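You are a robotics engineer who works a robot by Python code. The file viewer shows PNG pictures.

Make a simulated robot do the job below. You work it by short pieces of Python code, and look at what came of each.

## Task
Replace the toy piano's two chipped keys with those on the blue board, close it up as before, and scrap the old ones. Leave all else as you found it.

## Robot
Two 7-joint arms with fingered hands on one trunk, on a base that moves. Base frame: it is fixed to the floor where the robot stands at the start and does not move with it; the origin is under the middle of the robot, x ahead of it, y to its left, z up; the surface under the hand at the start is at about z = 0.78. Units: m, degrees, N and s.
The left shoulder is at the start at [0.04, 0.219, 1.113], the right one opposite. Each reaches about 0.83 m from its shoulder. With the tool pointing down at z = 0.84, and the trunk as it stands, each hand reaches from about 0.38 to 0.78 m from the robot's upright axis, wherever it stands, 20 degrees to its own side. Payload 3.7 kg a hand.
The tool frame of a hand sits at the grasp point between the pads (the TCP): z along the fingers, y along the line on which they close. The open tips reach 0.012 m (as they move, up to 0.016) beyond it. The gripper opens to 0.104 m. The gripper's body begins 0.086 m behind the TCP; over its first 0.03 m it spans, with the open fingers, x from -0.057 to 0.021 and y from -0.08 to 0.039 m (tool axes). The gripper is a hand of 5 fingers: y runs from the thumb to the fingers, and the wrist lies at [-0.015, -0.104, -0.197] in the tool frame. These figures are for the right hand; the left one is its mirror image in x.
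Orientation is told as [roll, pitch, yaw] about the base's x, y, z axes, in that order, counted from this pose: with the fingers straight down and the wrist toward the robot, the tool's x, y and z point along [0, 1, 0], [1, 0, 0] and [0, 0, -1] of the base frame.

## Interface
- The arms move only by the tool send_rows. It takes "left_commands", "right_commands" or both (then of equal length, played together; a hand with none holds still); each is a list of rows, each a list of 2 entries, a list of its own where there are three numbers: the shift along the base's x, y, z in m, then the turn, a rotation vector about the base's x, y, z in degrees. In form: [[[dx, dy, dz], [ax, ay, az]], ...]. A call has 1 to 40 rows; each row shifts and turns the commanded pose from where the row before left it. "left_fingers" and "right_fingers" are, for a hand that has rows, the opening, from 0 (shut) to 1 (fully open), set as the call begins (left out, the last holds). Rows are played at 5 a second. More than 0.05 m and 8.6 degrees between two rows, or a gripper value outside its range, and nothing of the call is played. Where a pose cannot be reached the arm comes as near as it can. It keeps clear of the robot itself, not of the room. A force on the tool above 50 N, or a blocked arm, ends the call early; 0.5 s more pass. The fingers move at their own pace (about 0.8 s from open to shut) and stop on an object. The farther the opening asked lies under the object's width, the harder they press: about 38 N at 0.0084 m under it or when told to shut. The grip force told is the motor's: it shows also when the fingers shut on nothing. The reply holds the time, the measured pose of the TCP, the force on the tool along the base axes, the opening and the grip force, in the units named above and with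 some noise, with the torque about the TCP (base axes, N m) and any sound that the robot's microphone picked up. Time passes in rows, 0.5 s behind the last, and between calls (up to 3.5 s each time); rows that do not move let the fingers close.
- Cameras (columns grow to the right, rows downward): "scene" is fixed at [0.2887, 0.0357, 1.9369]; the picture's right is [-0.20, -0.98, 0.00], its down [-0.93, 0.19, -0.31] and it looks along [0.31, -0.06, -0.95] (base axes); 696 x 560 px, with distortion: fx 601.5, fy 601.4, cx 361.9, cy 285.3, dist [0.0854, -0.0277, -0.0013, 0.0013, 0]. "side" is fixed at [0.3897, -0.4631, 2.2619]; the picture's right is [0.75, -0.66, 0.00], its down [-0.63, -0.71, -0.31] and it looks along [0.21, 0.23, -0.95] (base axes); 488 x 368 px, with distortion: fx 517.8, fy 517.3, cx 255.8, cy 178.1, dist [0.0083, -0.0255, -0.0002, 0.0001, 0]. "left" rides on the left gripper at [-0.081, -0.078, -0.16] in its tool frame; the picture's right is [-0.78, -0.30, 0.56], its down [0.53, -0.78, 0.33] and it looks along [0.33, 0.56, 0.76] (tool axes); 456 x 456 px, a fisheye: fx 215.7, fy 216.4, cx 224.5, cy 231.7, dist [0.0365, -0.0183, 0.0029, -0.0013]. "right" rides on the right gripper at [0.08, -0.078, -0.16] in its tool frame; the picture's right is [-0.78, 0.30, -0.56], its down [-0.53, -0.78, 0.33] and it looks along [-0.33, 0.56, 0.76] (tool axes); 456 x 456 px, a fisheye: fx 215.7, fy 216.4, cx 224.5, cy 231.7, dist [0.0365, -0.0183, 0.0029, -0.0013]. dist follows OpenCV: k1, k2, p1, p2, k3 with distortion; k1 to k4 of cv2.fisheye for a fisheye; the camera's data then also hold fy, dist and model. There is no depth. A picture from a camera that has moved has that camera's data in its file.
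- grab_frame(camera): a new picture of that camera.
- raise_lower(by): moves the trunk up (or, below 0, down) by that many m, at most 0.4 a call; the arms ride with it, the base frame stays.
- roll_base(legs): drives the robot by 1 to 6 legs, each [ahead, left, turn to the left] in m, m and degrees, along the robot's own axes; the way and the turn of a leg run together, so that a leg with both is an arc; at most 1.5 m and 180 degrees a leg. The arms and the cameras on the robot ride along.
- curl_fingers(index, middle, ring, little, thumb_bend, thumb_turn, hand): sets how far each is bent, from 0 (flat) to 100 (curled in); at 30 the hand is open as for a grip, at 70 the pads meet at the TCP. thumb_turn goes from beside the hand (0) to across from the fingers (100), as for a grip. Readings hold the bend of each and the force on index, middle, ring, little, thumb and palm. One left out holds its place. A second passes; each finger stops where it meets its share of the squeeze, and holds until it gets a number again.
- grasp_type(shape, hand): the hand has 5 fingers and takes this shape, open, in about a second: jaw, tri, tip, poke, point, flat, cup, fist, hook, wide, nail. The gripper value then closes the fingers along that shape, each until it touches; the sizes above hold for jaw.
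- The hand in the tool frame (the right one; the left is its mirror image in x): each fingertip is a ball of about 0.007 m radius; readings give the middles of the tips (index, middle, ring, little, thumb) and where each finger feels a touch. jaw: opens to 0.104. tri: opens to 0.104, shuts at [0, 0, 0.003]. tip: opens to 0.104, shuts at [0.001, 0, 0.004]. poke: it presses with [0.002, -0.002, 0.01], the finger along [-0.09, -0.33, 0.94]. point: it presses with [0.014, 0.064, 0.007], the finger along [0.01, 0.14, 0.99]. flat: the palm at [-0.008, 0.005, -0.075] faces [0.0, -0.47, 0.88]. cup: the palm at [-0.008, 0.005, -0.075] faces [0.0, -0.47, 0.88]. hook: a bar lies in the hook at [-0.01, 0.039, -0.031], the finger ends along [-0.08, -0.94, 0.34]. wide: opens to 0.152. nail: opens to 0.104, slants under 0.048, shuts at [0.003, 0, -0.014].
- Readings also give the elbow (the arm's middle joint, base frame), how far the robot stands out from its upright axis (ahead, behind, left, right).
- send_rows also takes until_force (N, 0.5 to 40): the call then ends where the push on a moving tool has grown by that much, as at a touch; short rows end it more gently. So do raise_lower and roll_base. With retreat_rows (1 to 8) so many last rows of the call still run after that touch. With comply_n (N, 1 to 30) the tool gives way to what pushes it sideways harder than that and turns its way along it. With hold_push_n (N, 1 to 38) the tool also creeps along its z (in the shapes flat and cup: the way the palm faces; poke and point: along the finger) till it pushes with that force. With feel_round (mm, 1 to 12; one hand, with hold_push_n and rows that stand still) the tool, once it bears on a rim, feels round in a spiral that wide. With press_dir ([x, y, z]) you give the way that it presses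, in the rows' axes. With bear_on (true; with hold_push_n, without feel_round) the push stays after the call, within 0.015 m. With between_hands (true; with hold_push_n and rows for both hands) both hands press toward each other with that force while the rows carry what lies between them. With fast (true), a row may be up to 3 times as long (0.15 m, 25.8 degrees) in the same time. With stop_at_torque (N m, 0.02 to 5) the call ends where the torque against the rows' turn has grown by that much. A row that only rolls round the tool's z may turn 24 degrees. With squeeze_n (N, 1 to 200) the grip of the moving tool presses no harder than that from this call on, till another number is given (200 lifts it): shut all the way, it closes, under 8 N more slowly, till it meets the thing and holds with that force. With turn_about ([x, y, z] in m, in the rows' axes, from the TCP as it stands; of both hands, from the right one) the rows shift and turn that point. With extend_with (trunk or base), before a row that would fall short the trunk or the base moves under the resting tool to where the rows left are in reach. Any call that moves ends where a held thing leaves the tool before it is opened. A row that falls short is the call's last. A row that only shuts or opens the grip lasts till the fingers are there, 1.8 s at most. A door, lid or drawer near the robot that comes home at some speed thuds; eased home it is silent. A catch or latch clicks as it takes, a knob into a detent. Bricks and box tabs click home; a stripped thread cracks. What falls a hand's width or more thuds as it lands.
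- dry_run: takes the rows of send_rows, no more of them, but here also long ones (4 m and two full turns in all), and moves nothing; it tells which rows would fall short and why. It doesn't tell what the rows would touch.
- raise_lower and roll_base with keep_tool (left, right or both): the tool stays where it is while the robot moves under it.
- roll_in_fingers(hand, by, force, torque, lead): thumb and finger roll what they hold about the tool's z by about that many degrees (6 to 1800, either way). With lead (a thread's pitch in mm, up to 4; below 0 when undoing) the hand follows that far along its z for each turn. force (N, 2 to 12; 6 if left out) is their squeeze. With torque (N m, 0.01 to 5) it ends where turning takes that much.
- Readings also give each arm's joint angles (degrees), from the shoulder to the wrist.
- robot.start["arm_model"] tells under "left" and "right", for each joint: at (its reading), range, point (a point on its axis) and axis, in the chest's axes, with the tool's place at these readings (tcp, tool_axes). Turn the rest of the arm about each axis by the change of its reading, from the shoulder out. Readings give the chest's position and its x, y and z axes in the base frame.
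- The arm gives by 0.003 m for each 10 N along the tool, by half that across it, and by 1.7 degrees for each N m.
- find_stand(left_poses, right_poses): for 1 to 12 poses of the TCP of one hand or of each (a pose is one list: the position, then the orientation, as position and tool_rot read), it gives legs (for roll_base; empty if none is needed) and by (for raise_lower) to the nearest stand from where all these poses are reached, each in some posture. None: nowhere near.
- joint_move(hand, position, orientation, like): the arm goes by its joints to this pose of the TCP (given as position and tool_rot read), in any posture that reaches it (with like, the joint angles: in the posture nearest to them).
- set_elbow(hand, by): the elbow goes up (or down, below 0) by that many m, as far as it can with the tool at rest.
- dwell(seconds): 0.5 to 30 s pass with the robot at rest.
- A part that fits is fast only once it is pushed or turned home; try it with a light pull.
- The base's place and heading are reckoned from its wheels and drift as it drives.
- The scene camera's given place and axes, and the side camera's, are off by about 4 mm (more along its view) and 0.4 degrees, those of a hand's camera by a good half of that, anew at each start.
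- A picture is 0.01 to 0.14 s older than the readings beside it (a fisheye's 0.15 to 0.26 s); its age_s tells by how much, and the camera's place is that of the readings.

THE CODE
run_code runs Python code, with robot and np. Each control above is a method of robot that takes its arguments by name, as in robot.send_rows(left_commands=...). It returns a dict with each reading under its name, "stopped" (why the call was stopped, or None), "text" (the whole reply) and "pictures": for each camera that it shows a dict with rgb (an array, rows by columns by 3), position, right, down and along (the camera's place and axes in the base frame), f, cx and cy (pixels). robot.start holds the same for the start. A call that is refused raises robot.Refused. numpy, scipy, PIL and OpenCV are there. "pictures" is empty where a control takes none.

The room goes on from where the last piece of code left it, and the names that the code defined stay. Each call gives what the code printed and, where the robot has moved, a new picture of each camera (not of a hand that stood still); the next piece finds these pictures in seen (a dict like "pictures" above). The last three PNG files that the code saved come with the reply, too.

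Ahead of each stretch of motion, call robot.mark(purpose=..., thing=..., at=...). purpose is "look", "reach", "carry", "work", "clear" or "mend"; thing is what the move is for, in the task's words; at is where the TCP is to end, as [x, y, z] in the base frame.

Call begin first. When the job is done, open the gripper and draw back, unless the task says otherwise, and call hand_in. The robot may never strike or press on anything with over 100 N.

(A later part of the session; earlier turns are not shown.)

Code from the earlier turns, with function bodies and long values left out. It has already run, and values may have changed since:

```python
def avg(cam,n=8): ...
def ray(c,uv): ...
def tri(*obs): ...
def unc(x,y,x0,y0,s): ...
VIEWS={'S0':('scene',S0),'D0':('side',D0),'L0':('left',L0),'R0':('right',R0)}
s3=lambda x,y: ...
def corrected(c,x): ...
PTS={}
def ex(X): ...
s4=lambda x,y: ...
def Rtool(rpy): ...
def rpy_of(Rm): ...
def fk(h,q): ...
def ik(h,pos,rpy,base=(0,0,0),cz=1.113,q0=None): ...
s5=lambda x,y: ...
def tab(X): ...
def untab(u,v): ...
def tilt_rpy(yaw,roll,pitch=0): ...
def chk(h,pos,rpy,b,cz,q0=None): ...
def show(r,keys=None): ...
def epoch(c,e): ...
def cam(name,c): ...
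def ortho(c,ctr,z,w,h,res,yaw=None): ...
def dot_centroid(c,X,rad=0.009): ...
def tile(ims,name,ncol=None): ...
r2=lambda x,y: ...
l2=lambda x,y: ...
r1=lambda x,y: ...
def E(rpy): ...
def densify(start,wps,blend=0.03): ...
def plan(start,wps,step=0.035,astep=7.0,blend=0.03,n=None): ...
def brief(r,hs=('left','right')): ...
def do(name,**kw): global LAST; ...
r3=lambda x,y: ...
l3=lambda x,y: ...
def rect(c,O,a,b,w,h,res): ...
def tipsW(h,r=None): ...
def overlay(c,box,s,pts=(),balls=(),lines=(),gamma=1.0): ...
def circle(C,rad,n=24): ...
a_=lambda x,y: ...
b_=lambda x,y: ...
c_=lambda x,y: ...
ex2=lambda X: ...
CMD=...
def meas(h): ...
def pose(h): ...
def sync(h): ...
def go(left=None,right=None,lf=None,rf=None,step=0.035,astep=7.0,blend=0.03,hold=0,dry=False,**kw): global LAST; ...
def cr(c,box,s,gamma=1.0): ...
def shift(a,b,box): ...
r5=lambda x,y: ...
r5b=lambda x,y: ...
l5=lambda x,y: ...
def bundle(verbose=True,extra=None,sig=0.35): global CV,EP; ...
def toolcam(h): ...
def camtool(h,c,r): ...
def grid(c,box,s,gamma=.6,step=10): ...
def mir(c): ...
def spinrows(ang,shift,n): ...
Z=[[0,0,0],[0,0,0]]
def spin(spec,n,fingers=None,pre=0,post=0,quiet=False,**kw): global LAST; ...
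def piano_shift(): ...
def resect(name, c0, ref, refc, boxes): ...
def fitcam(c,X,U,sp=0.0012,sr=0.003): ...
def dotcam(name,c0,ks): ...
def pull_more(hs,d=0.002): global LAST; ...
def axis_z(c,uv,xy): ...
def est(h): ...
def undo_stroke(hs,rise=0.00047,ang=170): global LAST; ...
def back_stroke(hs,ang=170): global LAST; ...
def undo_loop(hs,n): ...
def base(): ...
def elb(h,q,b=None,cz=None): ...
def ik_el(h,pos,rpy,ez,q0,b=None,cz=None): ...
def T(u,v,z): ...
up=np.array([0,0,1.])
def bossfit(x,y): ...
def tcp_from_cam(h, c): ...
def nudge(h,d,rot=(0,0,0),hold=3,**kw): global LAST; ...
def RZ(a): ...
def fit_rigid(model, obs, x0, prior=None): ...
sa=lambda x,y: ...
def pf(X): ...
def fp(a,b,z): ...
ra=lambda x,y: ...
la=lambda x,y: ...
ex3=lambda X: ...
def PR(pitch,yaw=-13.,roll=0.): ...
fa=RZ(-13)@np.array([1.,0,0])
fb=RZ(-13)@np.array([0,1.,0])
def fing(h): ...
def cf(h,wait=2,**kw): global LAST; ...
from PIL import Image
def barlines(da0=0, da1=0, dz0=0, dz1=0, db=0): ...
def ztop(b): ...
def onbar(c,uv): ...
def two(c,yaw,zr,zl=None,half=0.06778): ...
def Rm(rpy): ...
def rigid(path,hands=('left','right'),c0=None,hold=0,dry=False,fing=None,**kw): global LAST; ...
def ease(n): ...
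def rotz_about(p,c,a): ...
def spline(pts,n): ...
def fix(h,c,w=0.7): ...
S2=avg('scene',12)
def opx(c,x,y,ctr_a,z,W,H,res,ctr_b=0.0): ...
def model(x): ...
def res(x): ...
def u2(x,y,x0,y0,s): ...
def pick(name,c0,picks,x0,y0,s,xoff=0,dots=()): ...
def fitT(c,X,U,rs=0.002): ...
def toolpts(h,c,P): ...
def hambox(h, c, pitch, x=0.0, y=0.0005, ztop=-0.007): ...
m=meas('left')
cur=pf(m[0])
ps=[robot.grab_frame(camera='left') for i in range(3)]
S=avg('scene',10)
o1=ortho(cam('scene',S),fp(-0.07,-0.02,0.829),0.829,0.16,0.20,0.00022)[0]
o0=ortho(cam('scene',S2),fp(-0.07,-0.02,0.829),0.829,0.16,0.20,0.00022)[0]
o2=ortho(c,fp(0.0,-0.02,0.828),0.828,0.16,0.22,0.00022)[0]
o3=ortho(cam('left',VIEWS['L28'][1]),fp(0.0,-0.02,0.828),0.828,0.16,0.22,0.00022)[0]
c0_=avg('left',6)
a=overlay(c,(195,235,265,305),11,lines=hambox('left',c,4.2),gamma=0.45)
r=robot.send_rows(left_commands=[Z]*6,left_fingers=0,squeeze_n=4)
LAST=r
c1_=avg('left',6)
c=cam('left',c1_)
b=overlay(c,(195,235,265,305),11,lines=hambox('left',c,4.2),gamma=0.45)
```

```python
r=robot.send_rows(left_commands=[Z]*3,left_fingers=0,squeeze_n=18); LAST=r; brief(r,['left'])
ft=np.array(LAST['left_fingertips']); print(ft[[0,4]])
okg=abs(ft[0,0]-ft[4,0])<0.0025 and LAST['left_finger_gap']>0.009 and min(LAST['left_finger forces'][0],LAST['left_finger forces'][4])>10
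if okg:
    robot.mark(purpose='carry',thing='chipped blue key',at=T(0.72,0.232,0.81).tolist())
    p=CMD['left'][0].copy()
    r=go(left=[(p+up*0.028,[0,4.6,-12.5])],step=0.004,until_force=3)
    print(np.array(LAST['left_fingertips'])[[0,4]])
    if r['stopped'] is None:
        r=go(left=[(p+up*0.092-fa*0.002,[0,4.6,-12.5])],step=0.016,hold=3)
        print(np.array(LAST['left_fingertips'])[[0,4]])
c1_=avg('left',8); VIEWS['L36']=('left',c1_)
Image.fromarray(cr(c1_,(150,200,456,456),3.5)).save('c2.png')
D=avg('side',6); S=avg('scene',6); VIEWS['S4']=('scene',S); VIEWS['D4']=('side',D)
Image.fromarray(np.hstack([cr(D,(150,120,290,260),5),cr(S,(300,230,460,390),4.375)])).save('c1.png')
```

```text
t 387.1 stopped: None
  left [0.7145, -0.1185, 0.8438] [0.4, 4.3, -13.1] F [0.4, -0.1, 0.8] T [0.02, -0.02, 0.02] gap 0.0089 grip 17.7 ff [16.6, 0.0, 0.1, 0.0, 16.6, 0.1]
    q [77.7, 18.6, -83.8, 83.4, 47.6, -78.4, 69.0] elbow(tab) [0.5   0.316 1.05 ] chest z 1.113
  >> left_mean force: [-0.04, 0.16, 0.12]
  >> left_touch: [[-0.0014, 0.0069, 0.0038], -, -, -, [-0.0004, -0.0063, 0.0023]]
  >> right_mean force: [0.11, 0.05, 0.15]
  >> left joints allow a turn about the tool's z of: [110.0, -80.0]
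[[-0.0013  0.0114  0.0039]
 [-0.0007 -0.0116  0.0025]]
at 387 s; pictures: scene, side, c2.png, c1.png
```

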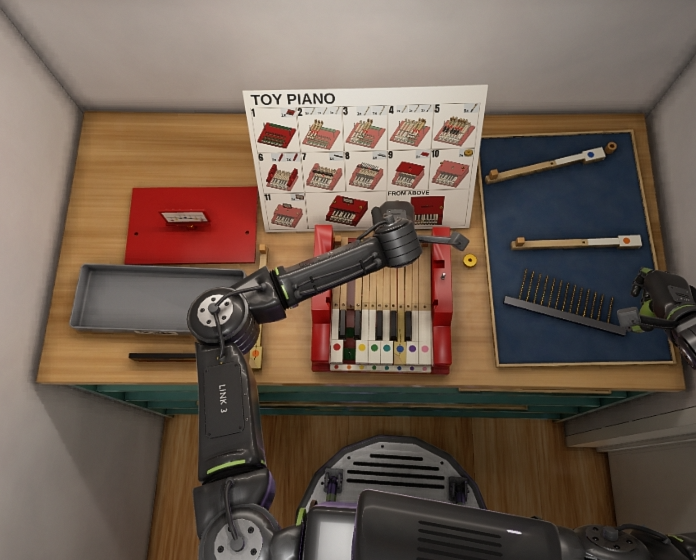

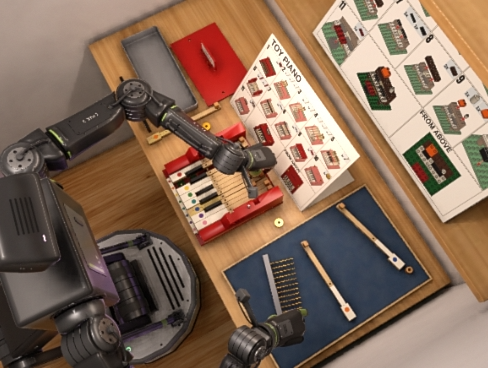

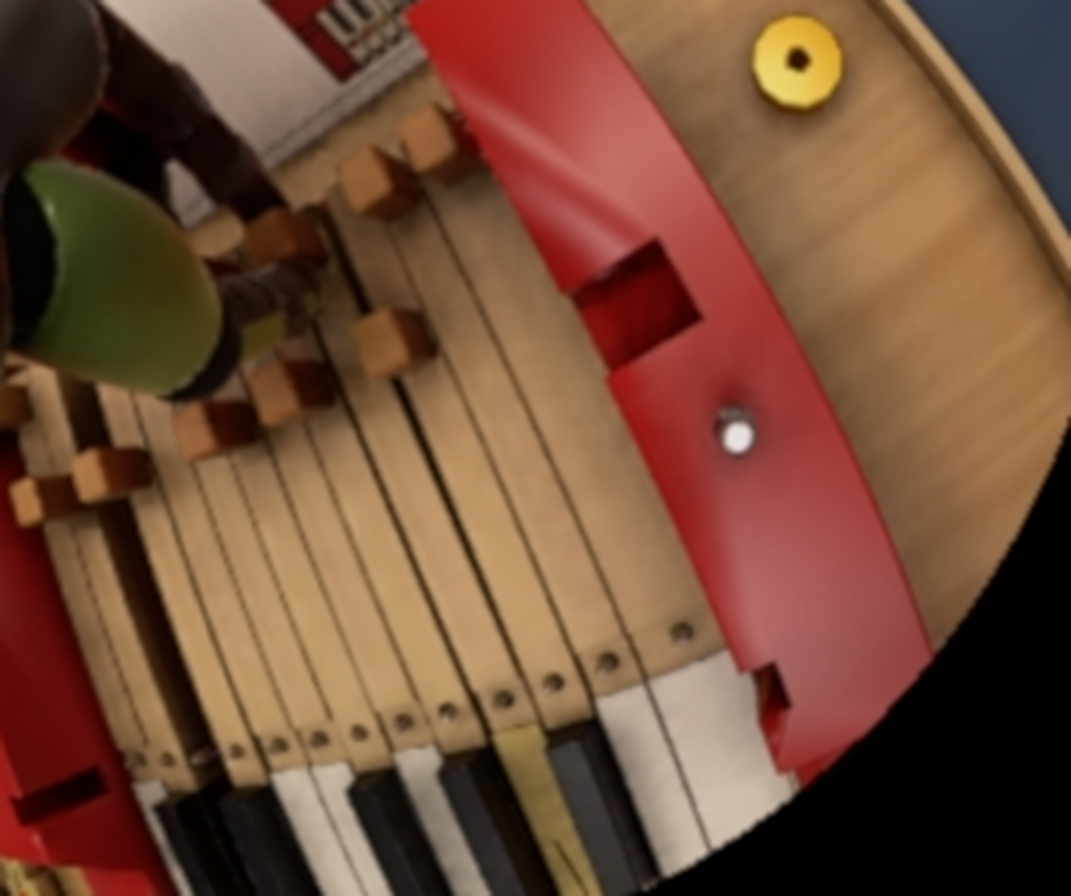

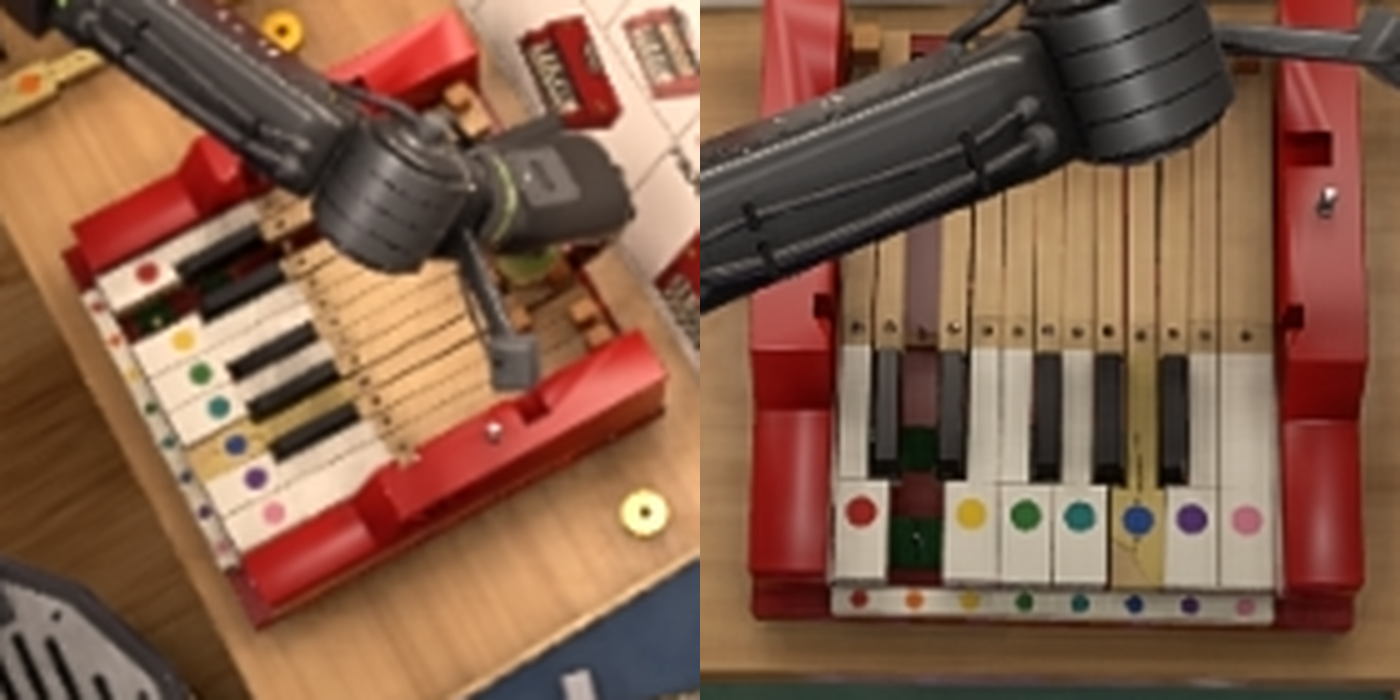

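```python
robot.mark(purpose='carry',thing='chipped blue key',at=T(0.72,0.232,0.81).tolist())
p=CMD['left'][0].copy()
r=go(left=[(p+up*0.028,[0,4.8,-12.8])],step=0.004,until_force=3)
print(np.array(LAST['left_fingertips'])[[0,4]])
if r['stopped'] is None:
    r=go(left=[(p+up*0.092-fa*0.002,[0,4.8,-12.8])],step=0.016,hold=3)
    print(np.array(LAST['left_fingertips'])[[0,4]])
c1_=avg('left',8); VIEWS['L36']=('left',c1_)
Image.fromarray(cr(c1_,(150,200,456,456),3.5)).save('c2.png')
D=avg('side',6); S=avg('scene',6); VIEWS['S4']=('scene',S); VIEWS['D4']=('side',D)
Image.fromarray(np.hstack([cr(D,(150,120,290,260),5),cr(S,(300,230,460,390),4.375)])).save('c1.png')
```

```text
t 389.4 stopped: None
  left [0.7151, -0.1194, 0.8702] [0.4, 4.3, -13.1] F [0.4, 0.0, -0.2] T [-0.02, -0.05, -0.03] gap 0.0088 grip 18.1 ff [16.7, 0.1, 0.1, 0.0, 16.7, 0.0]
    q [79.9, 18.7, -81.9, 84.1, 49.7, -81.1, 67.8] elbow(tab) [0.504 0.317 1.064] chest z 1.113
  >> left_touch: [[-0.0015, 0.0074, 0.0049], -, -, -, [0.0, -0.0079, 0.0012]]
  >> left joints allow a turn about the tool's z of: [110.0, -80.0]
    left meas-cmd mm [ 1.6 -0.3 -2.8] [ 0.4 -0.5 -0.3]
[[-0.0013  0.0114  0.0039]
 [-0.0007 -0.0116  0.0025]]
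t 391.9 stopped: None
  left [0.7139, -0.1184, 0.9367] [0.4, 4.3, -13.1] F [-0.5, -0.3, -0.2] T [0.03, -0.03, -0.03] gap 0.0088 grip 18.2 ff [16.6, 0.1, 0.0, 0.0, 16.6, 0.1]
    q [85.3, 18.5, -78.4, 84.8, 54.4, -86.6, 65.7] elbow(tab) [0.507 0.314 1.094] chest z 1.1164
  >> left_mean force: [-0.02, 0.16, -0.25]
  >> left_touch: [[-0.0018, 0.0065, 0.0043], -, -, -, [0.0003, -0.0082, 0.0023]]
  >> right_mean force: [-0.23, -0.09, 0.08]
  >> left joints allow a turn about the tool's z of: [110.0, -80.0]
    left meas-cmd mm [ 2.4  0.2 -0.3] [ 0.4 -0.5 -0.3]
[[-0.0013  0.0114  0.0039]
 [-0.0007 -0.0116  0.0025]]
at 392 s; pictures: scene, left, side, c2.png, c1.png
```

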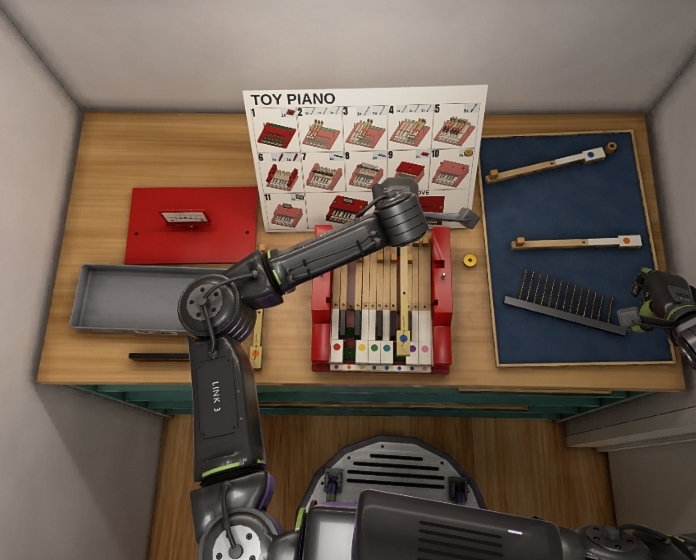

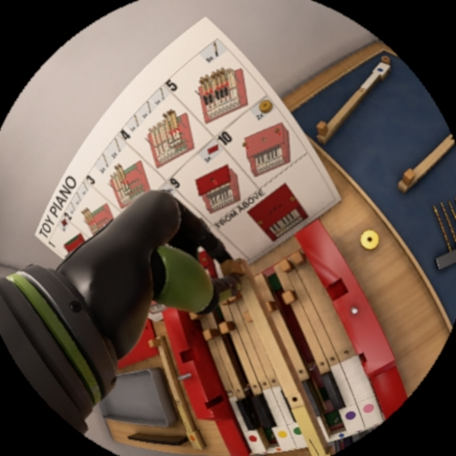

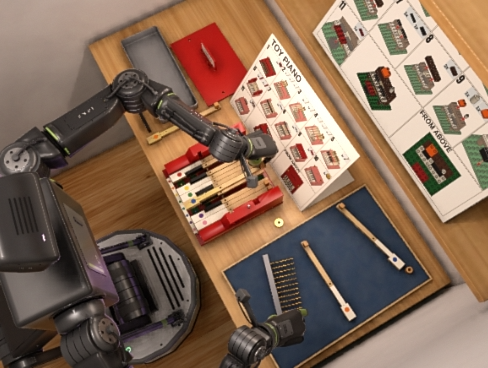

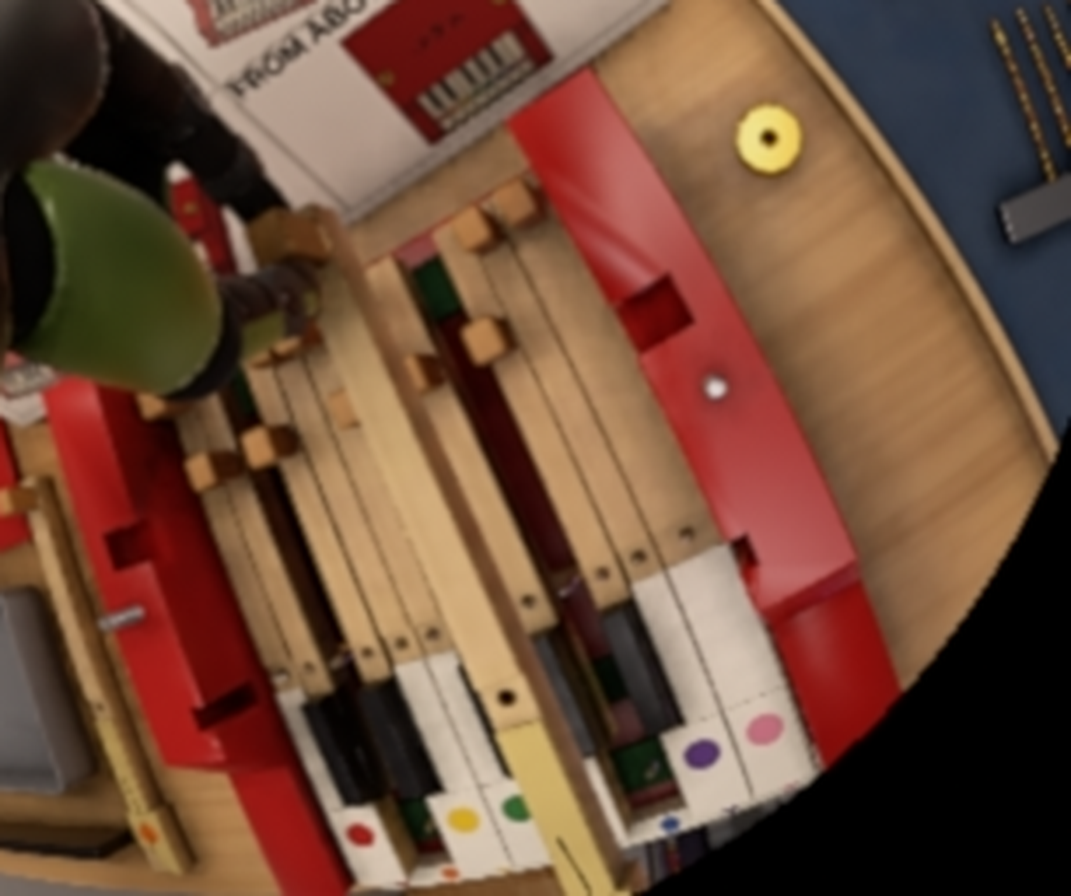

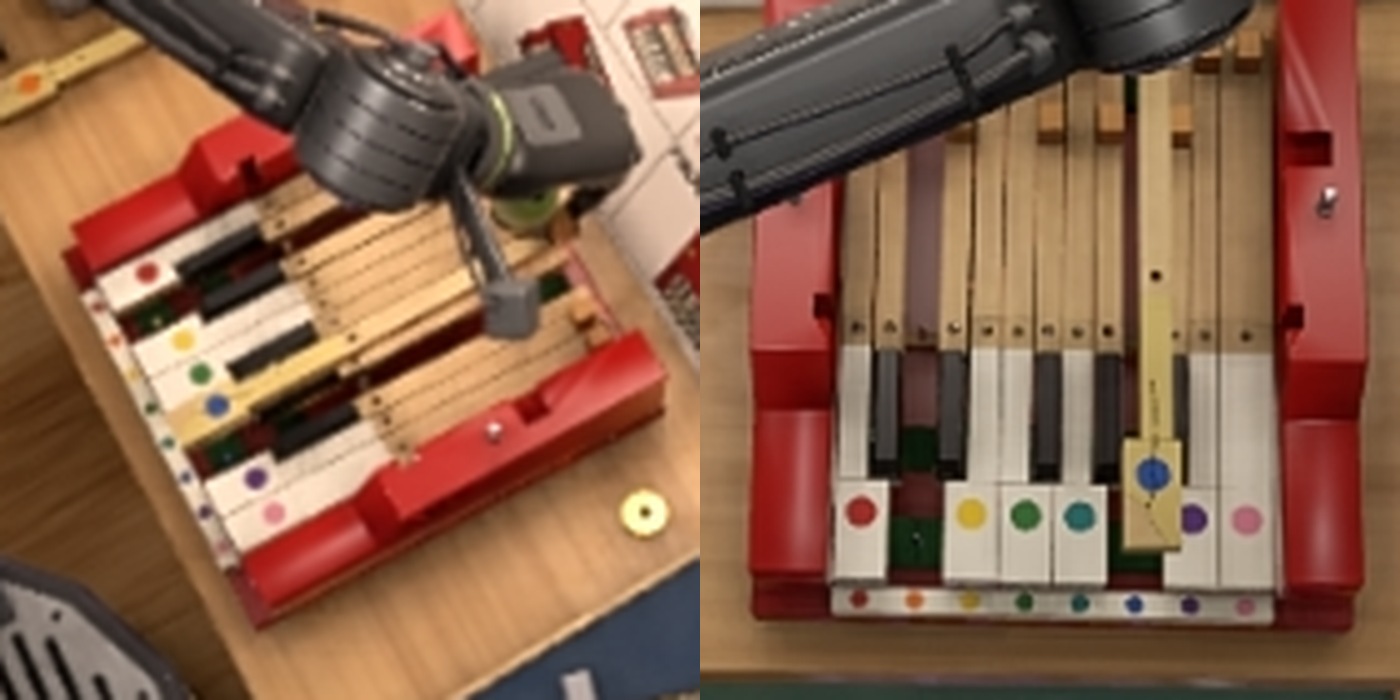

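```python
cS=cam('scene',S); cD=cam('side',D)
cL=dotcam('left',c1_,['red','yellow','purple','pink']); print(cL['rms'])
pt,ot=tcp_from_cam('left',cL); print('tcp',pf(pt),ot,pf(meas('left')[0]))
hole=tri((cS,unc(1155-700,275,300,230,4.375)),(cD,unc(352,338,150,120,5)),(cL,unc(507,697,150,200,3.5)))
dot=tri((cS,unc(1152-700,474,300,230,4.375)),(cD,unc(217,405,150,120,5)))
print(pf(hole[0]),hole[1],pf(dot[0]),dot[1])
print(tab(fp(0.085,0.128,0.87)),tab(fp(-0.15,0.128,0.87)),tab(PTS['pnutL']))
a=cr(cL,(298,355,328,385),26,0.5); b=cr(cL,(320,403,350,433),26,0.5)
Image.fromarray(np.hstack([a,b])).save('c1.png')
```

```text
0.04413139650455521
tcp [ 0.0827 -0.0349  0.9345] [  0.383    4.3595 -13.1007] [ 0.0819 -0.0355  0.9367]
[-0.0468 -0.0383  0.917 ] [array([0.3, 0.3]), array([0.3, 0.2]), array([-0.5,  0. ])] [-0.1283 -0.0369  0.9191] [array([0., 0.]), array([ 0., -0.])]
[0.7275 0.2011 0.87  ] [0.4925 0.2035 0.87  ] [0.6593 0.2702 0.7944]
at 392 s; pictures: c1.png
```

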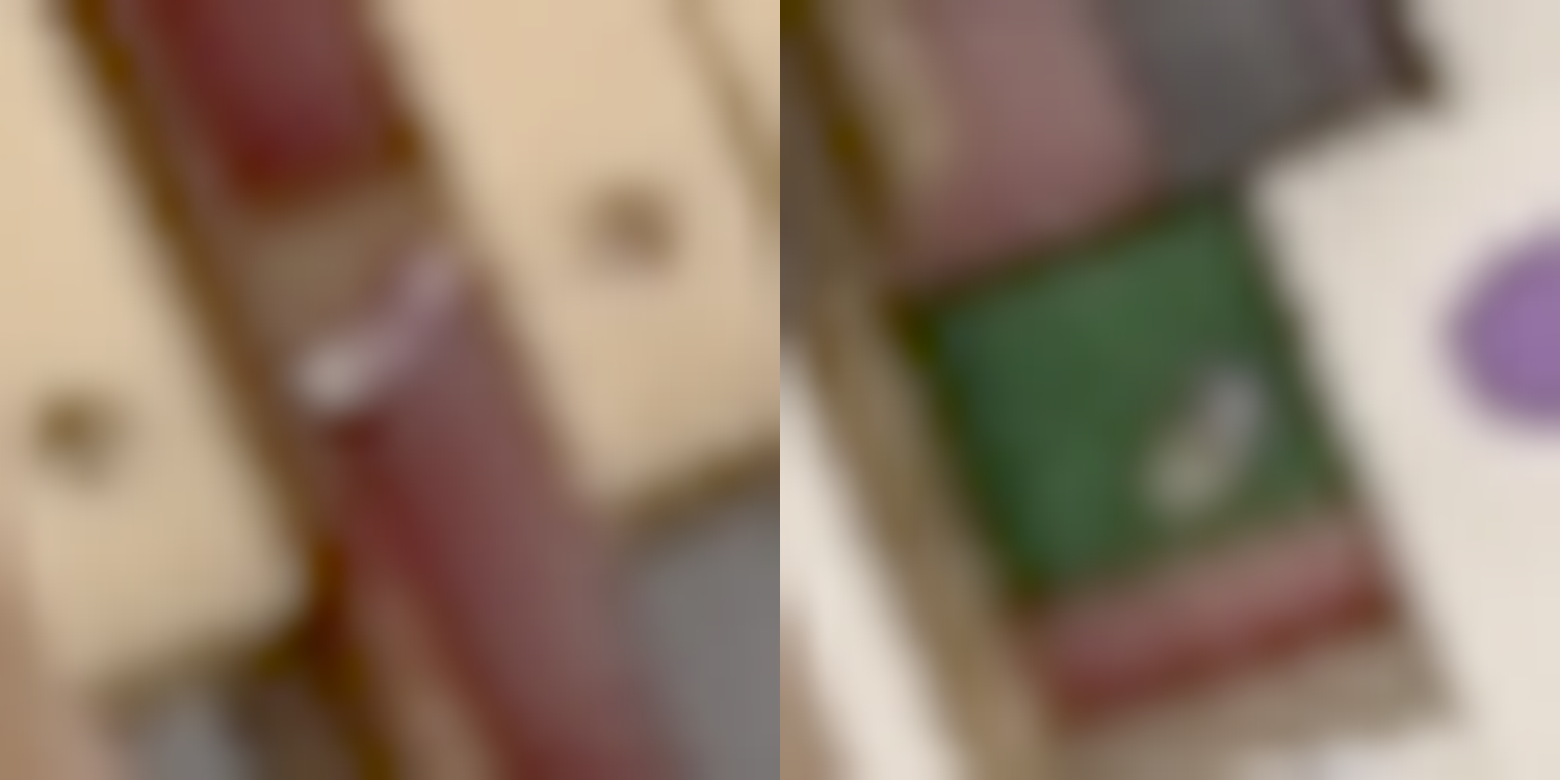

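```python
def onb(c,uv,b):
    d=ray(c,uv); d=d[1] if isinstance(d,tuple) else d; d=np.ravel(d); o=np.array(c['position']); t=(b-pf(o)[1])/np.dot(d,fb); return pf(o+t*d)
for n,uv,b in (('bal base',unc(440,265,298,355,26),-0.0366),('bal top',unc(335,385,298,355,26),-0.0366),('front base',unc(455,395,320,403,26),-0.0353),('front top',unc(395,485,320,403,26),-0.0353)):
    print(n,np.round(onb(cL,uv,b),4))
fix('left',cL,0.8)
KP2=T(0.718,0.236,0.8105)
W=[(T(0.72,0.215,0.937),[0,4.8,-13]),(KP2+up*0.09,[0,4.8,-13]),(KP2+up*0.010,[0,4.8,-13])]
r=go(left=W,step=0.024,blend=0.025,hold=1)
if r['stopped'] is None:
    r=go(left=[(KP2-up*0.006,[0,4.8,-13])],step=0.003,until_force=2.0)
c1_=avg('left',4); Image.fromarray(cr(c1_,(150,200,456,456),3)).save('c2.png')
```

```text
bal base [-0.0468 -0.0366  0.8083]
bal top [-0.045  -0.0366  0.8331]
front base [-0.1376 -0.0353  0.8009]
front top [-0.1333 -0.0353  0.8174]
t 395.1 stopped: None
  left [0.7499, 0.0764, 0.8219] [0.4, 4.8, -13.0] F [-0.3, 0.0, -0.9] T [0.03, -0.04, 0.03] gap 0.0088 grip 18.6 ff [16.5, 0.1, 0.0, 0.1, 16.5, 0.0]
    q [71.5, 48.2, -79.7, 95.7, 51.5, -67.4, 54.5] elbow(tab) [0.421 0.46  1.046] chest z 1.1122
  >> left_touch: [[-0.0008, 0.0073, 0.0042], -, -, -, [-0.0006, -0.0087, 0.0023]]
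  >> left joints allow a turn about the tool's z of: [110.0, -130.0]
    left meas-cmd mm [-2.   0.1  1.4] [0.4 0.  0. ]
t 396.8 stopped: stopped in row 6 (left hand): the force on the tool changed by as much as was asked; the commanded pose now lies on the row's line, as far along as the tool got
  left [0.7509, 0.0772, 0.8119] [0.4, 4.8, -13.0] F [-0.3, 0.1, 0.9] T [0.01, -0.02, 0.03] gap 0.0088 grip 17.5 ff [16.9, 0.0, 0.0, 0.1, 16.9, 0.1]
    q [70.4, 48.0, -79.8, 95.0, 50.5, -66.4, 54.6] elbow(tab) [0.423 0.459 1.042] chest z 1.1121
  >> left_touch: [[-0.0005, 0.0072, 0.0037], -, -, -, [-0.0005, -0.0082, 0.0018]]
  >> left joints allow a turn about the tool's z of: [110.0, -130.0]
  >> stopped in row 6 (left hand): the force on the tool changed by as much as was asked; the commanded pose now lies on the row's line, as far along as the tool got
    left meas-cmd mm [-1.   0.9  0.2] [ 0.4 -0.   0. ]
at 397 s; pictures: scene, left, side, c2.png
```

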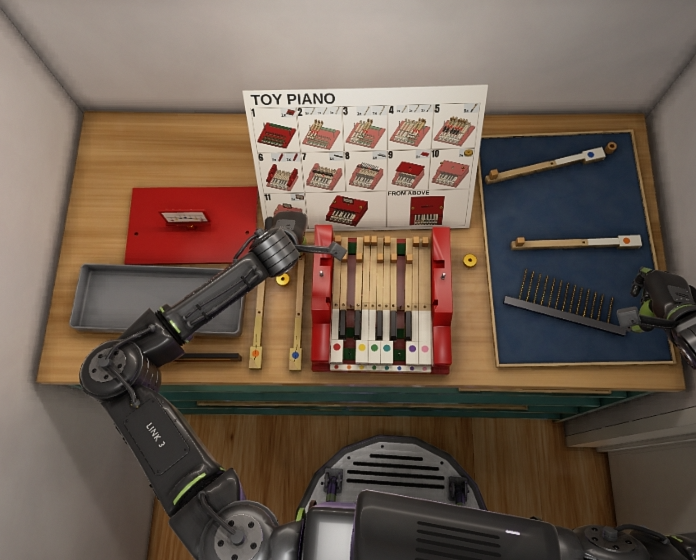

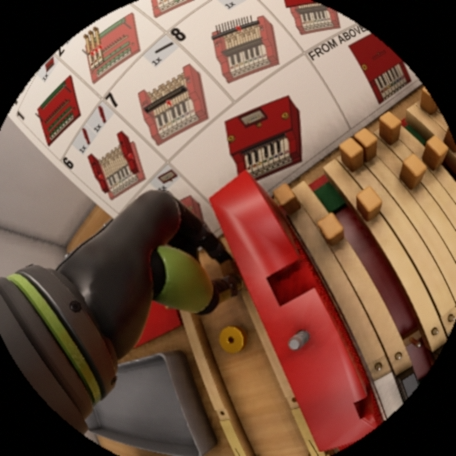

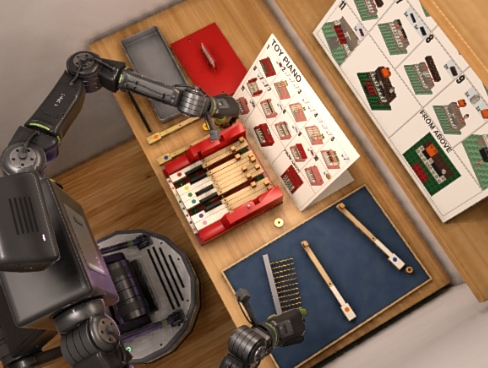

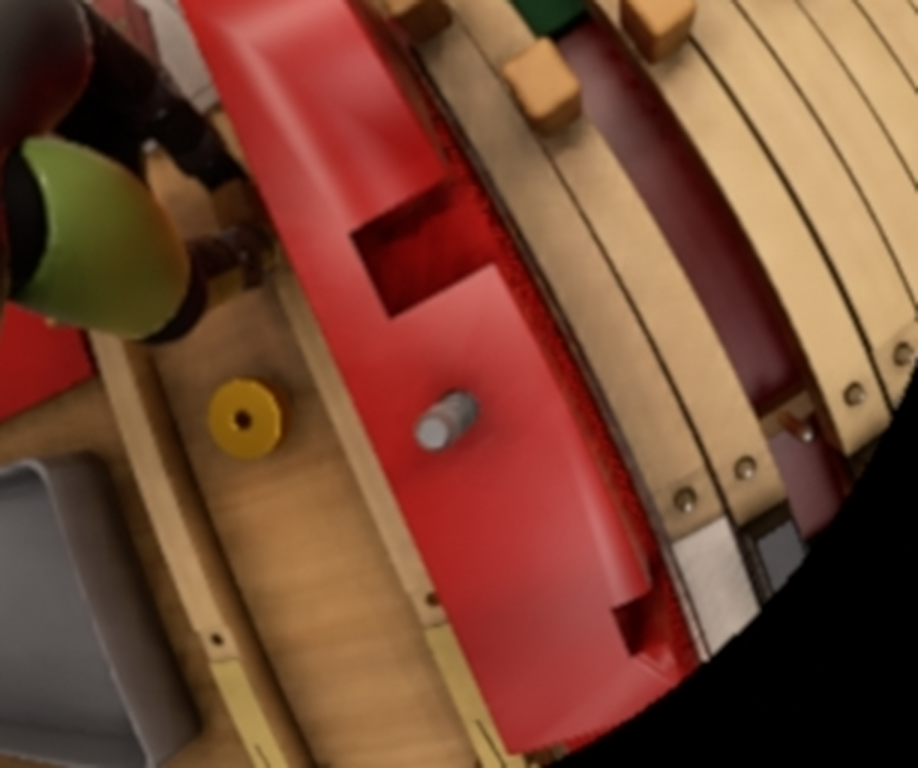

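```python
OLD2=(CMD['left'][0].copy(),CMD['left'][1].copy(),meas('left'),base())
# refine the spare keys from the close views
print(tab(PTS['noHam']),tab(PTS['nbHam']))
poses={'oP':([0.6743,-0.3485,0.822],[0,4.4,80.1]),'bP':([0.8284,-0.3372,0.822],[0,4.4,91.9]),'bH':([0.8284,-0.3372,0.87],[0,4.4,91.9]),
       'oI':(fp(0.083,0.0586,0.843),[0,4.4,-13]),'oH':(fp(0.083,0.0586,0.93),[0,4.4,-13]),'bI':(fp(0.083,-0.0364,0.843),[0,4.4,-13])}
rg=np.array(robot.start['arm_model']['right']['range'])
import itertools,time
t0=time.time()
for (u,v,hd,cz) in itertools.product((0.145,0.18),(0.03,-0.04),(15,25,35),(1.04,1.11)):
    xy=T(u,v,0); b1=(xy[0],xy[1],hd); out=[]
    for k,(p,o) in poses.items():
        best=None
        for q0 in ([45,40,-40,120,35,-94,70],[60,30,-60,60,60,-60,-30]):
            e=ik_el('right',p,o,0.95,q0,b1,cz)
            if best is None or e[0]<best[0]: best=e
        out.append('%s %.0f v%.2f'%(k,best[0],best[2][1]))
    print((u,v,hd,cz),' | '.join(out))
    if time.time()-t0>100: break
```

```text
[ 0.7334 -0.1956  0.8272] [ 0.8814 -0.1514  0.8271]
(0.145, 0.03, 15, 1.04) oP 0 v-0.38 | bP 20 v-0.19 | bH 21 v-0.19 | oI 0 v-0.15 | oH 0 v-0.14 | bI 0 v-0.25
(0.145, 0.03, 15, 1.11) oP 0 v-0.34 | bP 24 v-0.19 | bH 21 v-0.19 | oI 0 v-0.15 | oH 0 v-0.12 | bI 0 v-0.24
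(0.145, 0.03, 25, 1.04) oP 0 v-0.37 | bP 4 v-0.18 | bH 5 v-0.18 | oI 0 v-0.16 | oH 0 v-0.15 | bI 0 v-0.25
(0.145, 0.03, 25, 1.11) oP 0 v-0.34 | bP 8 v-0.18 | bH 5 v-0.18 | oI 0 v-0.15 | oH 0 v-0.14 | bI 0 v-0.24
(0.145, 0.03, 35, 1.04) oP 0 v-0.36 | bP 0 v-0.18 | bH 0 v-0.20 | oI 0 v-0.16 | oH 0 v-0.15 | bI 0 v-0.25
(0.145, 0.03, 35, 1.11) oP 0 v-0.33 | bP 0 v-0.16 | bH 0 v-0.17 | oI 0 v-0.16 | oH 0 v-0.15 | bI 0 v-0.24
(0.145, -0.04, 15, 1.04) oP 0 v-0.42 | bP 17 v-0.23 | bH 17 v-0.23 | oI 0 v-0.15 | oH 0 v-0.13 | bI 0 v-0.25
(0.145, -0.04, 15, 1.11) oP 0 v-0.39 | bP 20 v-0.23 | bH 17 v-0.23 | oI 0 v-0.14 | oH 0 v-0.08 | bI 0 v-0.24
(0.145, -0.04, 25, 1.04) oP 0 v-0.42 | bP 0 v-0.21 | bH 1 v-0.21 | oI 0 v-0.16 | oH 0 v-0.15 | bI 0 v-0.25
(0.145, -0.04, 25, 1.11) oP 0 v-0.44 | bP 2 v-0.21 | bH 1 v-0.21 | oI 0 v-0.15 | oH 0 v-0.14 | bI 0 v-0.25
(0.145, -0.04, 35, 1.04) oP 0 v-0.41 | bP 0 v-0.22 | bH 0 v-0.24 | oI 0 v-0.16 | oH 0 v-0.15 | bI 0 v-0.25
(0.145, -0.04, 35, 1.11) oP 0 v-0.39 | bP 0 v-0.20 | bH 0 v-0.21 | oI 0 v-0.16 | oH 0 v-0.15 | bI 0 v-0.25
(0.18, 0.03, 15, 1.04) oP 0 v-0.40 | bP 0 v-0.19 | bH 0 v-0.20 | oI 0 v-0.16 | oH 0 v-0.15 | bI 0 v-0.25
(0.18, 0.03, 15, 1.11) oP 0 v-0.37 | bP 2 v-0.19 | bH 1 v-0.19 | oI 0 v-0.16 | oH 0 v-0.15 | bI 0 v-0.25
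(0.18, 0.03, 25, 1.04) oP 0 v-0.39 | bP 0 v-0.22 | bH 0 v-0.23 | oI 0 v-0.16 | oH 0 v-0.15 | bI 0 v-0.25
(0.18, 0.03, 25, 1.11) oP 0 v-0.36 | bP 0 v-0.18 | bH 0 v-0.21 | oI 0 v-0.16 | oH 0 v-0.15 | bI 0 v-0.25
(0.18, 0.03, 35, 1.04) oP 0 v-0.37 | bP 0 v-0.24 | bH 0 v-0.24 | oI 0 v-0.16 | oH 0 v-0.16 | bI 0 v-0.25
(0.18, 0.03, 35, 1.11) oP 0 v-0.34 | bP 0 v-0.20 | bH 0 v-0.22 | oI 0 v-0.16 | oH 0 v-0.16 | bI 0 v-0.25
(0.18, -0.04, 15, 1.04) oP 0 v-0.45 | bP 0 v-0.23 | bH 0 v-0.23 | oI 0 v-0.16 | oH 0 v-0.15 | bI 0 v-0.25
(0.18, -0.04, 15, 1.11) oP 0 v-0.42 | bP 0 v-0.23 | bH 0 v-0.23 | oI 0 v-0.15 | oH 0 v-0.14 | bI 0 v-0.25
(0.18, -0.04, 25, 1.04) oP 0 v-0.44 | bP 0 v-0.28 | bH 0 v-0.27 | oI 0 v-0.16 | oH 0 v-0.15 | bI 0 v-0.25
(0.18, -0.04, 25, 1.11) oP 0 v-0.46 | bP 0 v-0.21 | bH 0 v-0.24 | oI 0 v-0.16 | oH 0 v-0.15 | bI 0 v-0.25
(0.18, -0.04, 35, 1.04) oP 0 v-0.43 | bP 0 v-0.30 | bH 0 v-0.28 | oI 0 v-0.16 | oH 0 v-0.16 | bI 0 v-0.25
(0.18, -0.04, 35, 1.11) oP 0 v-0.40 | bP 0 v-0.23 | bH 0 v-0.26 | oI 0 v-0.16 | oH 0 v-0.16 | bI 0 v-0.25
at 397 s; pictures: none, as the robot has not moved
```

```python
b1=base(); cz=1.112
pR=meas('right')[0] if 'right_position' in LAST else CMD['right'][0]
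def walld(el): return np.hypot(max(0,0.395-el[0]),el[1]+0.5)
def simpath(h,W,q0,ez,b1,cz,n=4):
    q=q0; 
    for (p0,o0),(p1,o1) in zip(W[:-1],W[1:]):
        for s in np.linspace(0,1,n+1)[1:]:
            p=np.array(p0)+(np.array(p1)-p0)*s; o=np.array(o0)+(np.array(o1,float)-o0)*s
            e=ik_el(h,p,o,ez,q,b1,cz); q=e[1]
            print('  ',np.round(tab(p),3),np.round(o,0),e[0],e[1],e[2],'wall %.3f'%walld(e[2]))
    return q
qR=[25.3,75.8,-16.6,121.6,61.0,-74.9,48.3]
W=[(CMD['right'][0],CMD['right'][1]),(T(0.68,-0.19,0.92),[0,2,5]),(T(0.733,-0.196,0.88),[0,4.4,80]),(T(0.733,-0.196,0.822),[0,4.4,80]),(T(0.725,-0.18,0.94),[0,4.4,80]),(fp(0.083,0.0586,0.94),[0,4.4,-13]),(fp(0.083,0.0586,0.843),[0,4.4,-13])]
for ez in (0.95,1.03):
    print(ez); simpath('right',W,qR,ez,b1,cz,3)
```

```text
0.95
   [ 0.607 -0.297  0.923] [  4.   1. -15.] 0.0 [ 33.  50. -13. 117.  50. -94.  31.] [ 0.295 -0.439  0.95 ] wall 0.117
   [ 0.643 -0.243  0.921] [ 2.  1. -5.] 0.0 [ 43.  42. -23. 110.  49. -94.  24.] [ 0.346 -0.407  0.95 ] wall 0.105
   [ 0.68 -0.19  0.92] [0. 2. 5.] 0.0 [ 50.  32. -28. 101.  46. -94.  15.] [ 0.39  -0.362  0.95 ] wall 0.138
   [ 0.698 -0.192  0.907] [ 0.  3. 30.] 0.0 [ 51.  27. -23.  88.  57. -93. -17.] [ 0.403 -0.344  0.95 ] wall 0.156
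   [ 0.715 -0.194  0.893] [ 0.  4. 55.] 0.0 [  55.    9.   -1.   69.   41. -109.  -57.] [ 0.441 -0.256  0.95 ] wall 0.244
   [ 0.733 -0.196  0.88 ] [ 0.  4. 80.] 0.1 [  67.    6.    2.   42.   35. -112.  -89.] [ 0.472 -0.24   1.007] wall 0.260
   [ 0.733 -0.196  0.861] [ 0.  4. 80.] 0.1 [  65.    6.    3.   41.   34. -110.  -90.] [ 0.469 -0.24   1.   ] wall 0.260
   [ 0.733 -0.196  0.841] [ 0.  4. 80.] 0.1 [  64.    6.    3.   40.   34. -108.  -92.] [ 0.466 -0.239  0.993] wall 0.261
   [ 0.733 -0.196  0.822] [ 0.  4. 80.] 0.1 [  63.    6.    3.   38.   33. -106.  -93.] [ 0.464 -0.239  0.988] wall 0.261
   [ 0.73  -0.191  0.861] [ 0.  4. 80.] 0.1 [  64.    5.    2.   43.   35. -111.  -89.] [ 0.467 -0.237  0.994] wall 0.263
   [ 0.728 -0.185  0.901] [ 0.  4. 80.] 0.1 [  67.    8.   -5.   47.   44. -113.  -82.] [ 0.47  -0.249  1.008] wall 0.251
   [ 0.725 -0.18   0.94 ] [ 0.  4. 80.] 0.1 [  71.   12.  -15.   48.   56. -113.  -76.] [ 0.474 -0.266  1.029] wall 0.234
   [ 0.725 -0.076  0.94 ] [ 0.  4. 49.] 0.0 [  60.   -5.   -3.   70.   29. -109.  -43.] [ 0.459 -0.176  0.971] wall 0.324
   [0.725 0.028 0.94 ] [ 0.  4. 18.] 0.0 [  56.  -18.  -12.   75.    6. -101.   -9.] [ 0.44  -0.104  0.96 ] wall 0.396
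   [0.725 0.132 0.94 ] [  0.   4. -13.] 0.1 [ 68. -21. -41.  57.  10. -96.  44.] [ 0.458 -0.081  1.02 ] wall 0.419
   [0.725 0.132 0.908] [  0.   4. -13.] 0.1 [ 64. -21. -41.  57.   7. -93.  43.] [ 0.45  -0.081  1.   ] wall 0.419
   [0.725 0.132 0.875] [  0.   4. -13.] 0.1 [ 60. -21. -41.  57.   5. -90.  43.] [ 0.442 -0.08   0.981] wall 0.420
   [0.725 0.132 0.843] [  0.   4. -13.] 0.0 [ 57. -21. -41.  55.   2. -86.  43.] [ 0.434 -0.08   0.966] wall 0.420
1.03
   [ 0.607 -0.297  0.923] [  4.   1. -15.] 0.0 [ 47.  66. -37. 117.  60. -79.  42.] [ 0.276 -0.483  1.03 ] wall 0.120
   [ 0.643 -0.243  0.921] [ 2.  1. -5.] 0.0 [ 60.  56. -50. 110.  60. -78.  36.] [ 0.333 -0.457  1.03 ] wall 0.075
   [ 0.68 -0.19  0.92] [0. 2. 5.] 0.0 [ 66.  46. -56. 101.  60. -78.  27.] [ 0.383 -0.419  1.03 ] wall 0.082
   [ 0.698 -0.192  0.907] [ 0.  3. 30.] 0.0 [ 67.  43. -56.  88.  77. -73.  -8.] [ 0.394 -0.409  1.03 ] wall 0.091
   [ 0.715 -0.194  0.893] [ 0.  4. 55.] 0.0 [ 69.  35. -54.  69.  89. -81. -44.] [ 0.423 -0.375  1.03 ] wall 0.125
   [ 0.733 -0.196  0.88 ] [ 0.  4. 80.] 0.0 [  71.   19.  -37.   42.   76. -100.  -80.] [ 0.464 -0.299  1.03 ] wall 0.201
   [ 0.733 -0.196  0.861] [ 0.  4. 80.] 0.0 [ 71.  21. -45.  41.  82. -95. -81.] [ 0.461 -0.306  1.03 ] wall 0.194
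   [ 0.733 -0.196  0.841] [ 0.  4. 80.] 0.0 [ 72.  22. -52.  40.  88. -91. -82.] [ 0.46  -0.309  1.03 ] wall 0.191
   [ 0.733 -0.196  0.822] [ 0.  4. 80.] 0.0 [ 72.  22. -58.  38.  93. -88. -84.] [ 0.459 -0.31   1.03 ] wall 0.190
   [ 0.73  -0.191  0.861] [ 0.  4. 80.] 0.0 [ 71.  22. -48.  43.  85. -94. -79.] [ 0.459 -0.31   1.03 ] wall 0.190
   [ 0.728 -0.185  0.901] [ 0.  4. 80.] 0.0 [  71.   19.  -35.   46.   75. -102.  -76.] [ 0.464 -0.299  1.03 ] wall 0.201
   [ 0.725 -0.18   0.94 ] [ 0.  4. 80.] 0.0 [  71.   12.  -16.   48.   57. -113.  -76.] [ 0.474 -0.267  1.03 ] wall 0.233
   [ 0.725 -0.076  0.94 ] [ 0.  4. 49.] 0.0 [ 72.  20. -48.  70.  73. -85. -24.] [ 0.463 -0.3    1.03 ] wall 0.200
   [0.725 0.028 0.94 ] [ 0.  4. 18.] 0.0 [ 73.   8. -55.  75.  51. -84.  21.] [ 0.48  -0.235  1.03 ] wall 0.265
   [0.725 0.132 0.94 ] [  0.   4. -13.] 0.0 [ 71. -19. -47.  57.  17. -95.  47.] [ 0.466 -0.092  1.03 ] wall 0.408
   [0.725 0.132 0.908] [  0.   4. -13.] 0.0 [ 72. -15. -58.  57.  27. -90.  54.] [ 0.471 -0.111  1.03 ] wall 0.389
   [0.725 0.132 0.875] [  0.   4. -13.] 0.0 [ 73. -12. -67.  57.  33. -85.  59.] [ 0.474 -0.123  1.03 ] wall 0.377
   [0.725 0.132 0.843] [  0.   4. -13.] 0.0 [ 73. -11. -75.  55.  38. -79.  63.] [ 0.476 -0.128  1.03 ] wall 0.372
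at 397 s; pictures: none, as the robot has not moved
```

```python
robot.mark(purpose='clear',thing='chipped blue key',at=T(0.54,0.43,0.92).tolist())
r=go(left=[(CMD['left'][0]-up*0.0003,CMD['left'][1])],lf=0.23,hold=3)
c1_=avg('left',6); VIEWS['L37']=('left',c1_)
p=CMD['left'][0].copy()
r=go(left=[(p+up*0.03,CMD['left'][1]),(p+up*0.09+fb*0.01,[0,4,-13]),(T(0.54,0.43,0.92),[0,0,-11])],step=0.035)
robot.mark(purpose='reach',thing='spare orange key',at=[0.6743,-0.3485,0.822])
r=do('set_elbow',hand='right',by=-0.09)
r=do('grasp_type',shape='tip',hand='right')
CMD['right'][0]=meas('right')[0].copy()
W=[(T(0.67,-0.19,0.915),[0,2,8]),(T(0.733,-0.196,0.89),[0,4.4,80]),(T(0.733,-0.196,0.822),[0,4.4,80]),(T(0.725,-0.18,0.94),[0,4.4,80]),(fp(0.083,0.0586,0.94),[0,4.4,-13]),(fp(0.083,0.0586,0.843),[0,4.4,-13])]
r=go(right=W,dry=True,step=0.05,astep=8.5,blend=0)
```

```text
t 398.6 stopped: None
  left [0.7508, 0.0774, 0.8116] [0.4, 4.8, -13.0] F [-0.2, -0.9, -0.2] T [0.0, -0.04, -0.01] gap 0.0235 grip 0.1 ff [0.1, 0.1, 0.1, 0.1, 0.0, 0.1]
    q [70.4, 48.0, -79.8, 95.0, 50.6, -66.4, 54.5] elbow(tab) [0.423 0.46  1.04 ] chest z 1.1122
  >> left_mean force: [0.19, -0.02, 0.25]
  >> right_mean force: [0.03, -0.19, 0.13]
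  >> left joints allow a turn about the tool's z of: [110.0, -130.0]
    left meas-cmd mm [-1.1  1.1  0.2] [ 0.4 -0.   0. ]
t 402.0 stopped: None
  left [0.6198, 0.3042, 0.9205] [0.5, -0.4, -11.5] F [0.9, 0.0, -0.2] T [0.03, 0.03, 0.0] gap 0.0234 grip 0.2 ff [0.0, 0.0, 0.1, 0.0, 0.0, 0.0]
    q [73.0, 102.4, -74.7, 127.5, 70.5, -55.2, 36.5] elbow(tab) [0.166 0.562 1.131] chest z 1.1112
  >> left joints allow a turn about the tool's z of: [200.0, -130.0]
    left meas-cmd mm [0.1 0.2 0.5] [ 0.5 -0.4 -0.5]
t 403.1 stopped: None
  right [0.4809, -0.4614, 0.9243] [6.3, 0.2, -25.4] F [0.5, -0.6, -0.6] T [-0.02, 0.0, 0.0] gap 0.026 grip 0.1 ff [0.0, 0.0, 0.0, 0.0, 0.0, 0.1]
    q [19.6, 57.0, 1.7, 121.6, 52.9, -92.3, 37.1] elbow(tab) [ 0.236 -0.459  0.958] chest z 1.1107
t 404.0 stopped: None
  right [0.4809, -0.4614, 0.9244] [6.1, 0.0, -25.4] F [0.5, 0.0, 0.2] T [0.01, -0.01, 0.0] gap 0.0963 grip 0.1 ff [0.0, 0.0, 0.0, 0.0, 0.0, 0.1]
    q [19.7, 57.2, 1.4, 121.6, 52.8, -92.3, 37.2] elbow(tab) [ 0.237 -0.459  0.958] chest z 1.1108
31 rows every row is in reach
right fingertips at the last pose, as now bent (base frame): [[0.792, -0.042, 0.835], [0.736, -0.037, 0.89], [0.729, -0.053, 0.898], [0.726, -0.063, 0.905], [0.681, -0.014, 0.845]]
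at 404 s; pictures: scene, right, left, side
```

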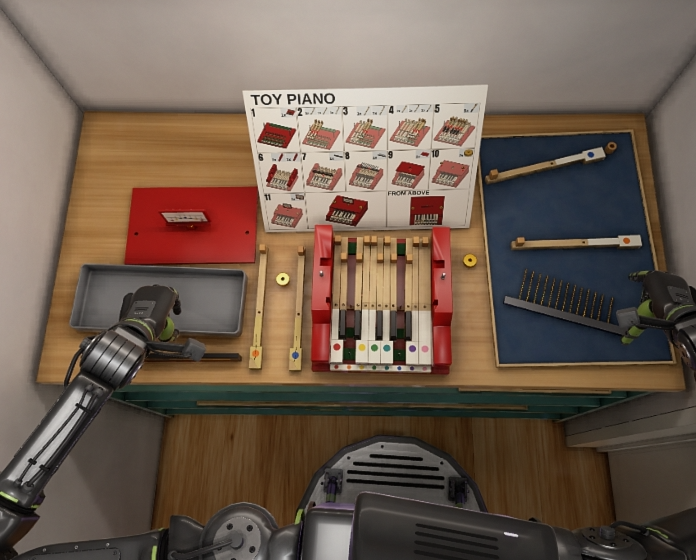

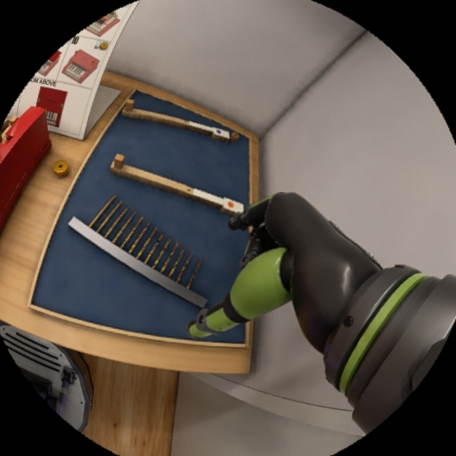

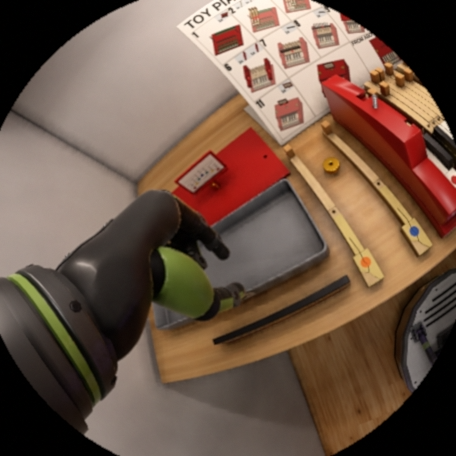

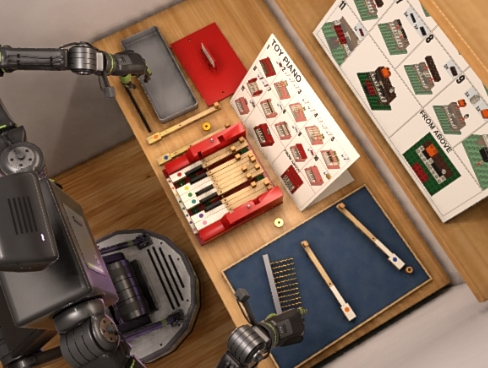

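```python
S5=avg('scene',12); D5=avg('side',12); VIEWS['S5']=('scene',S5); VIEWS['D5']=('side',D5)
NO=np.array([0.6743,-0.3485,0.820])
W=[(T(0.66,-0.21,0.915),[0,2,8]),(NO+up*0.065,[0,4.4,62]),(NO+up*0.04,[0,4.4,80])]
r=go(right=W,rf=0.23,step=0.035,astep=7.5,hold=3)
c1_=avg('right',8); VIEWS['R38']=('right',c1_)
print(LAST['right_fingertips'])
Image.fromarray(cr(c1_,(0,0,456,456),2.2)).save('c1.png')
```

```text
t 412.7 stopped: None
  right [0.6766, -0.3482, 0.8594] [0.3, 4.5, 79.5] F [0.2, 0.4, -0.2] T [0.0, -0.02, 0.0] gap 0.0224 grip 0.1 ff [0.1, 0.0, 0.0, 0.0, 0.0, 0.0]
    q [70.6, 18.6, -38.1, 39.1, 75.4, -97.7, -82.1] elbow(tab) [ 0.459 -0.294  1.028] chest z 1.1117
  >> left_mean force: [-0.04, -0.38, -0.01]
  >> right_mean force: [-0.22, -0.03, 0.14]
  >> right joints allow a turn about the tool's z of: [210.0, -10.0]
    right meas-cmd mm [ 2.3  0.3 -0.6] [ 0.3  0.1 -0.5]
[[0.0001, 0.0189, 0.0038], [-0.0095, -0.0038, -0.0472], [-0.025, -0.0075, -0.0553], [-0.0365, -0.0083, -0.0623], [-0.0007, -0.0202, 0.0028]]
at 413 s; pictures: scene, right, side, c1.png
```

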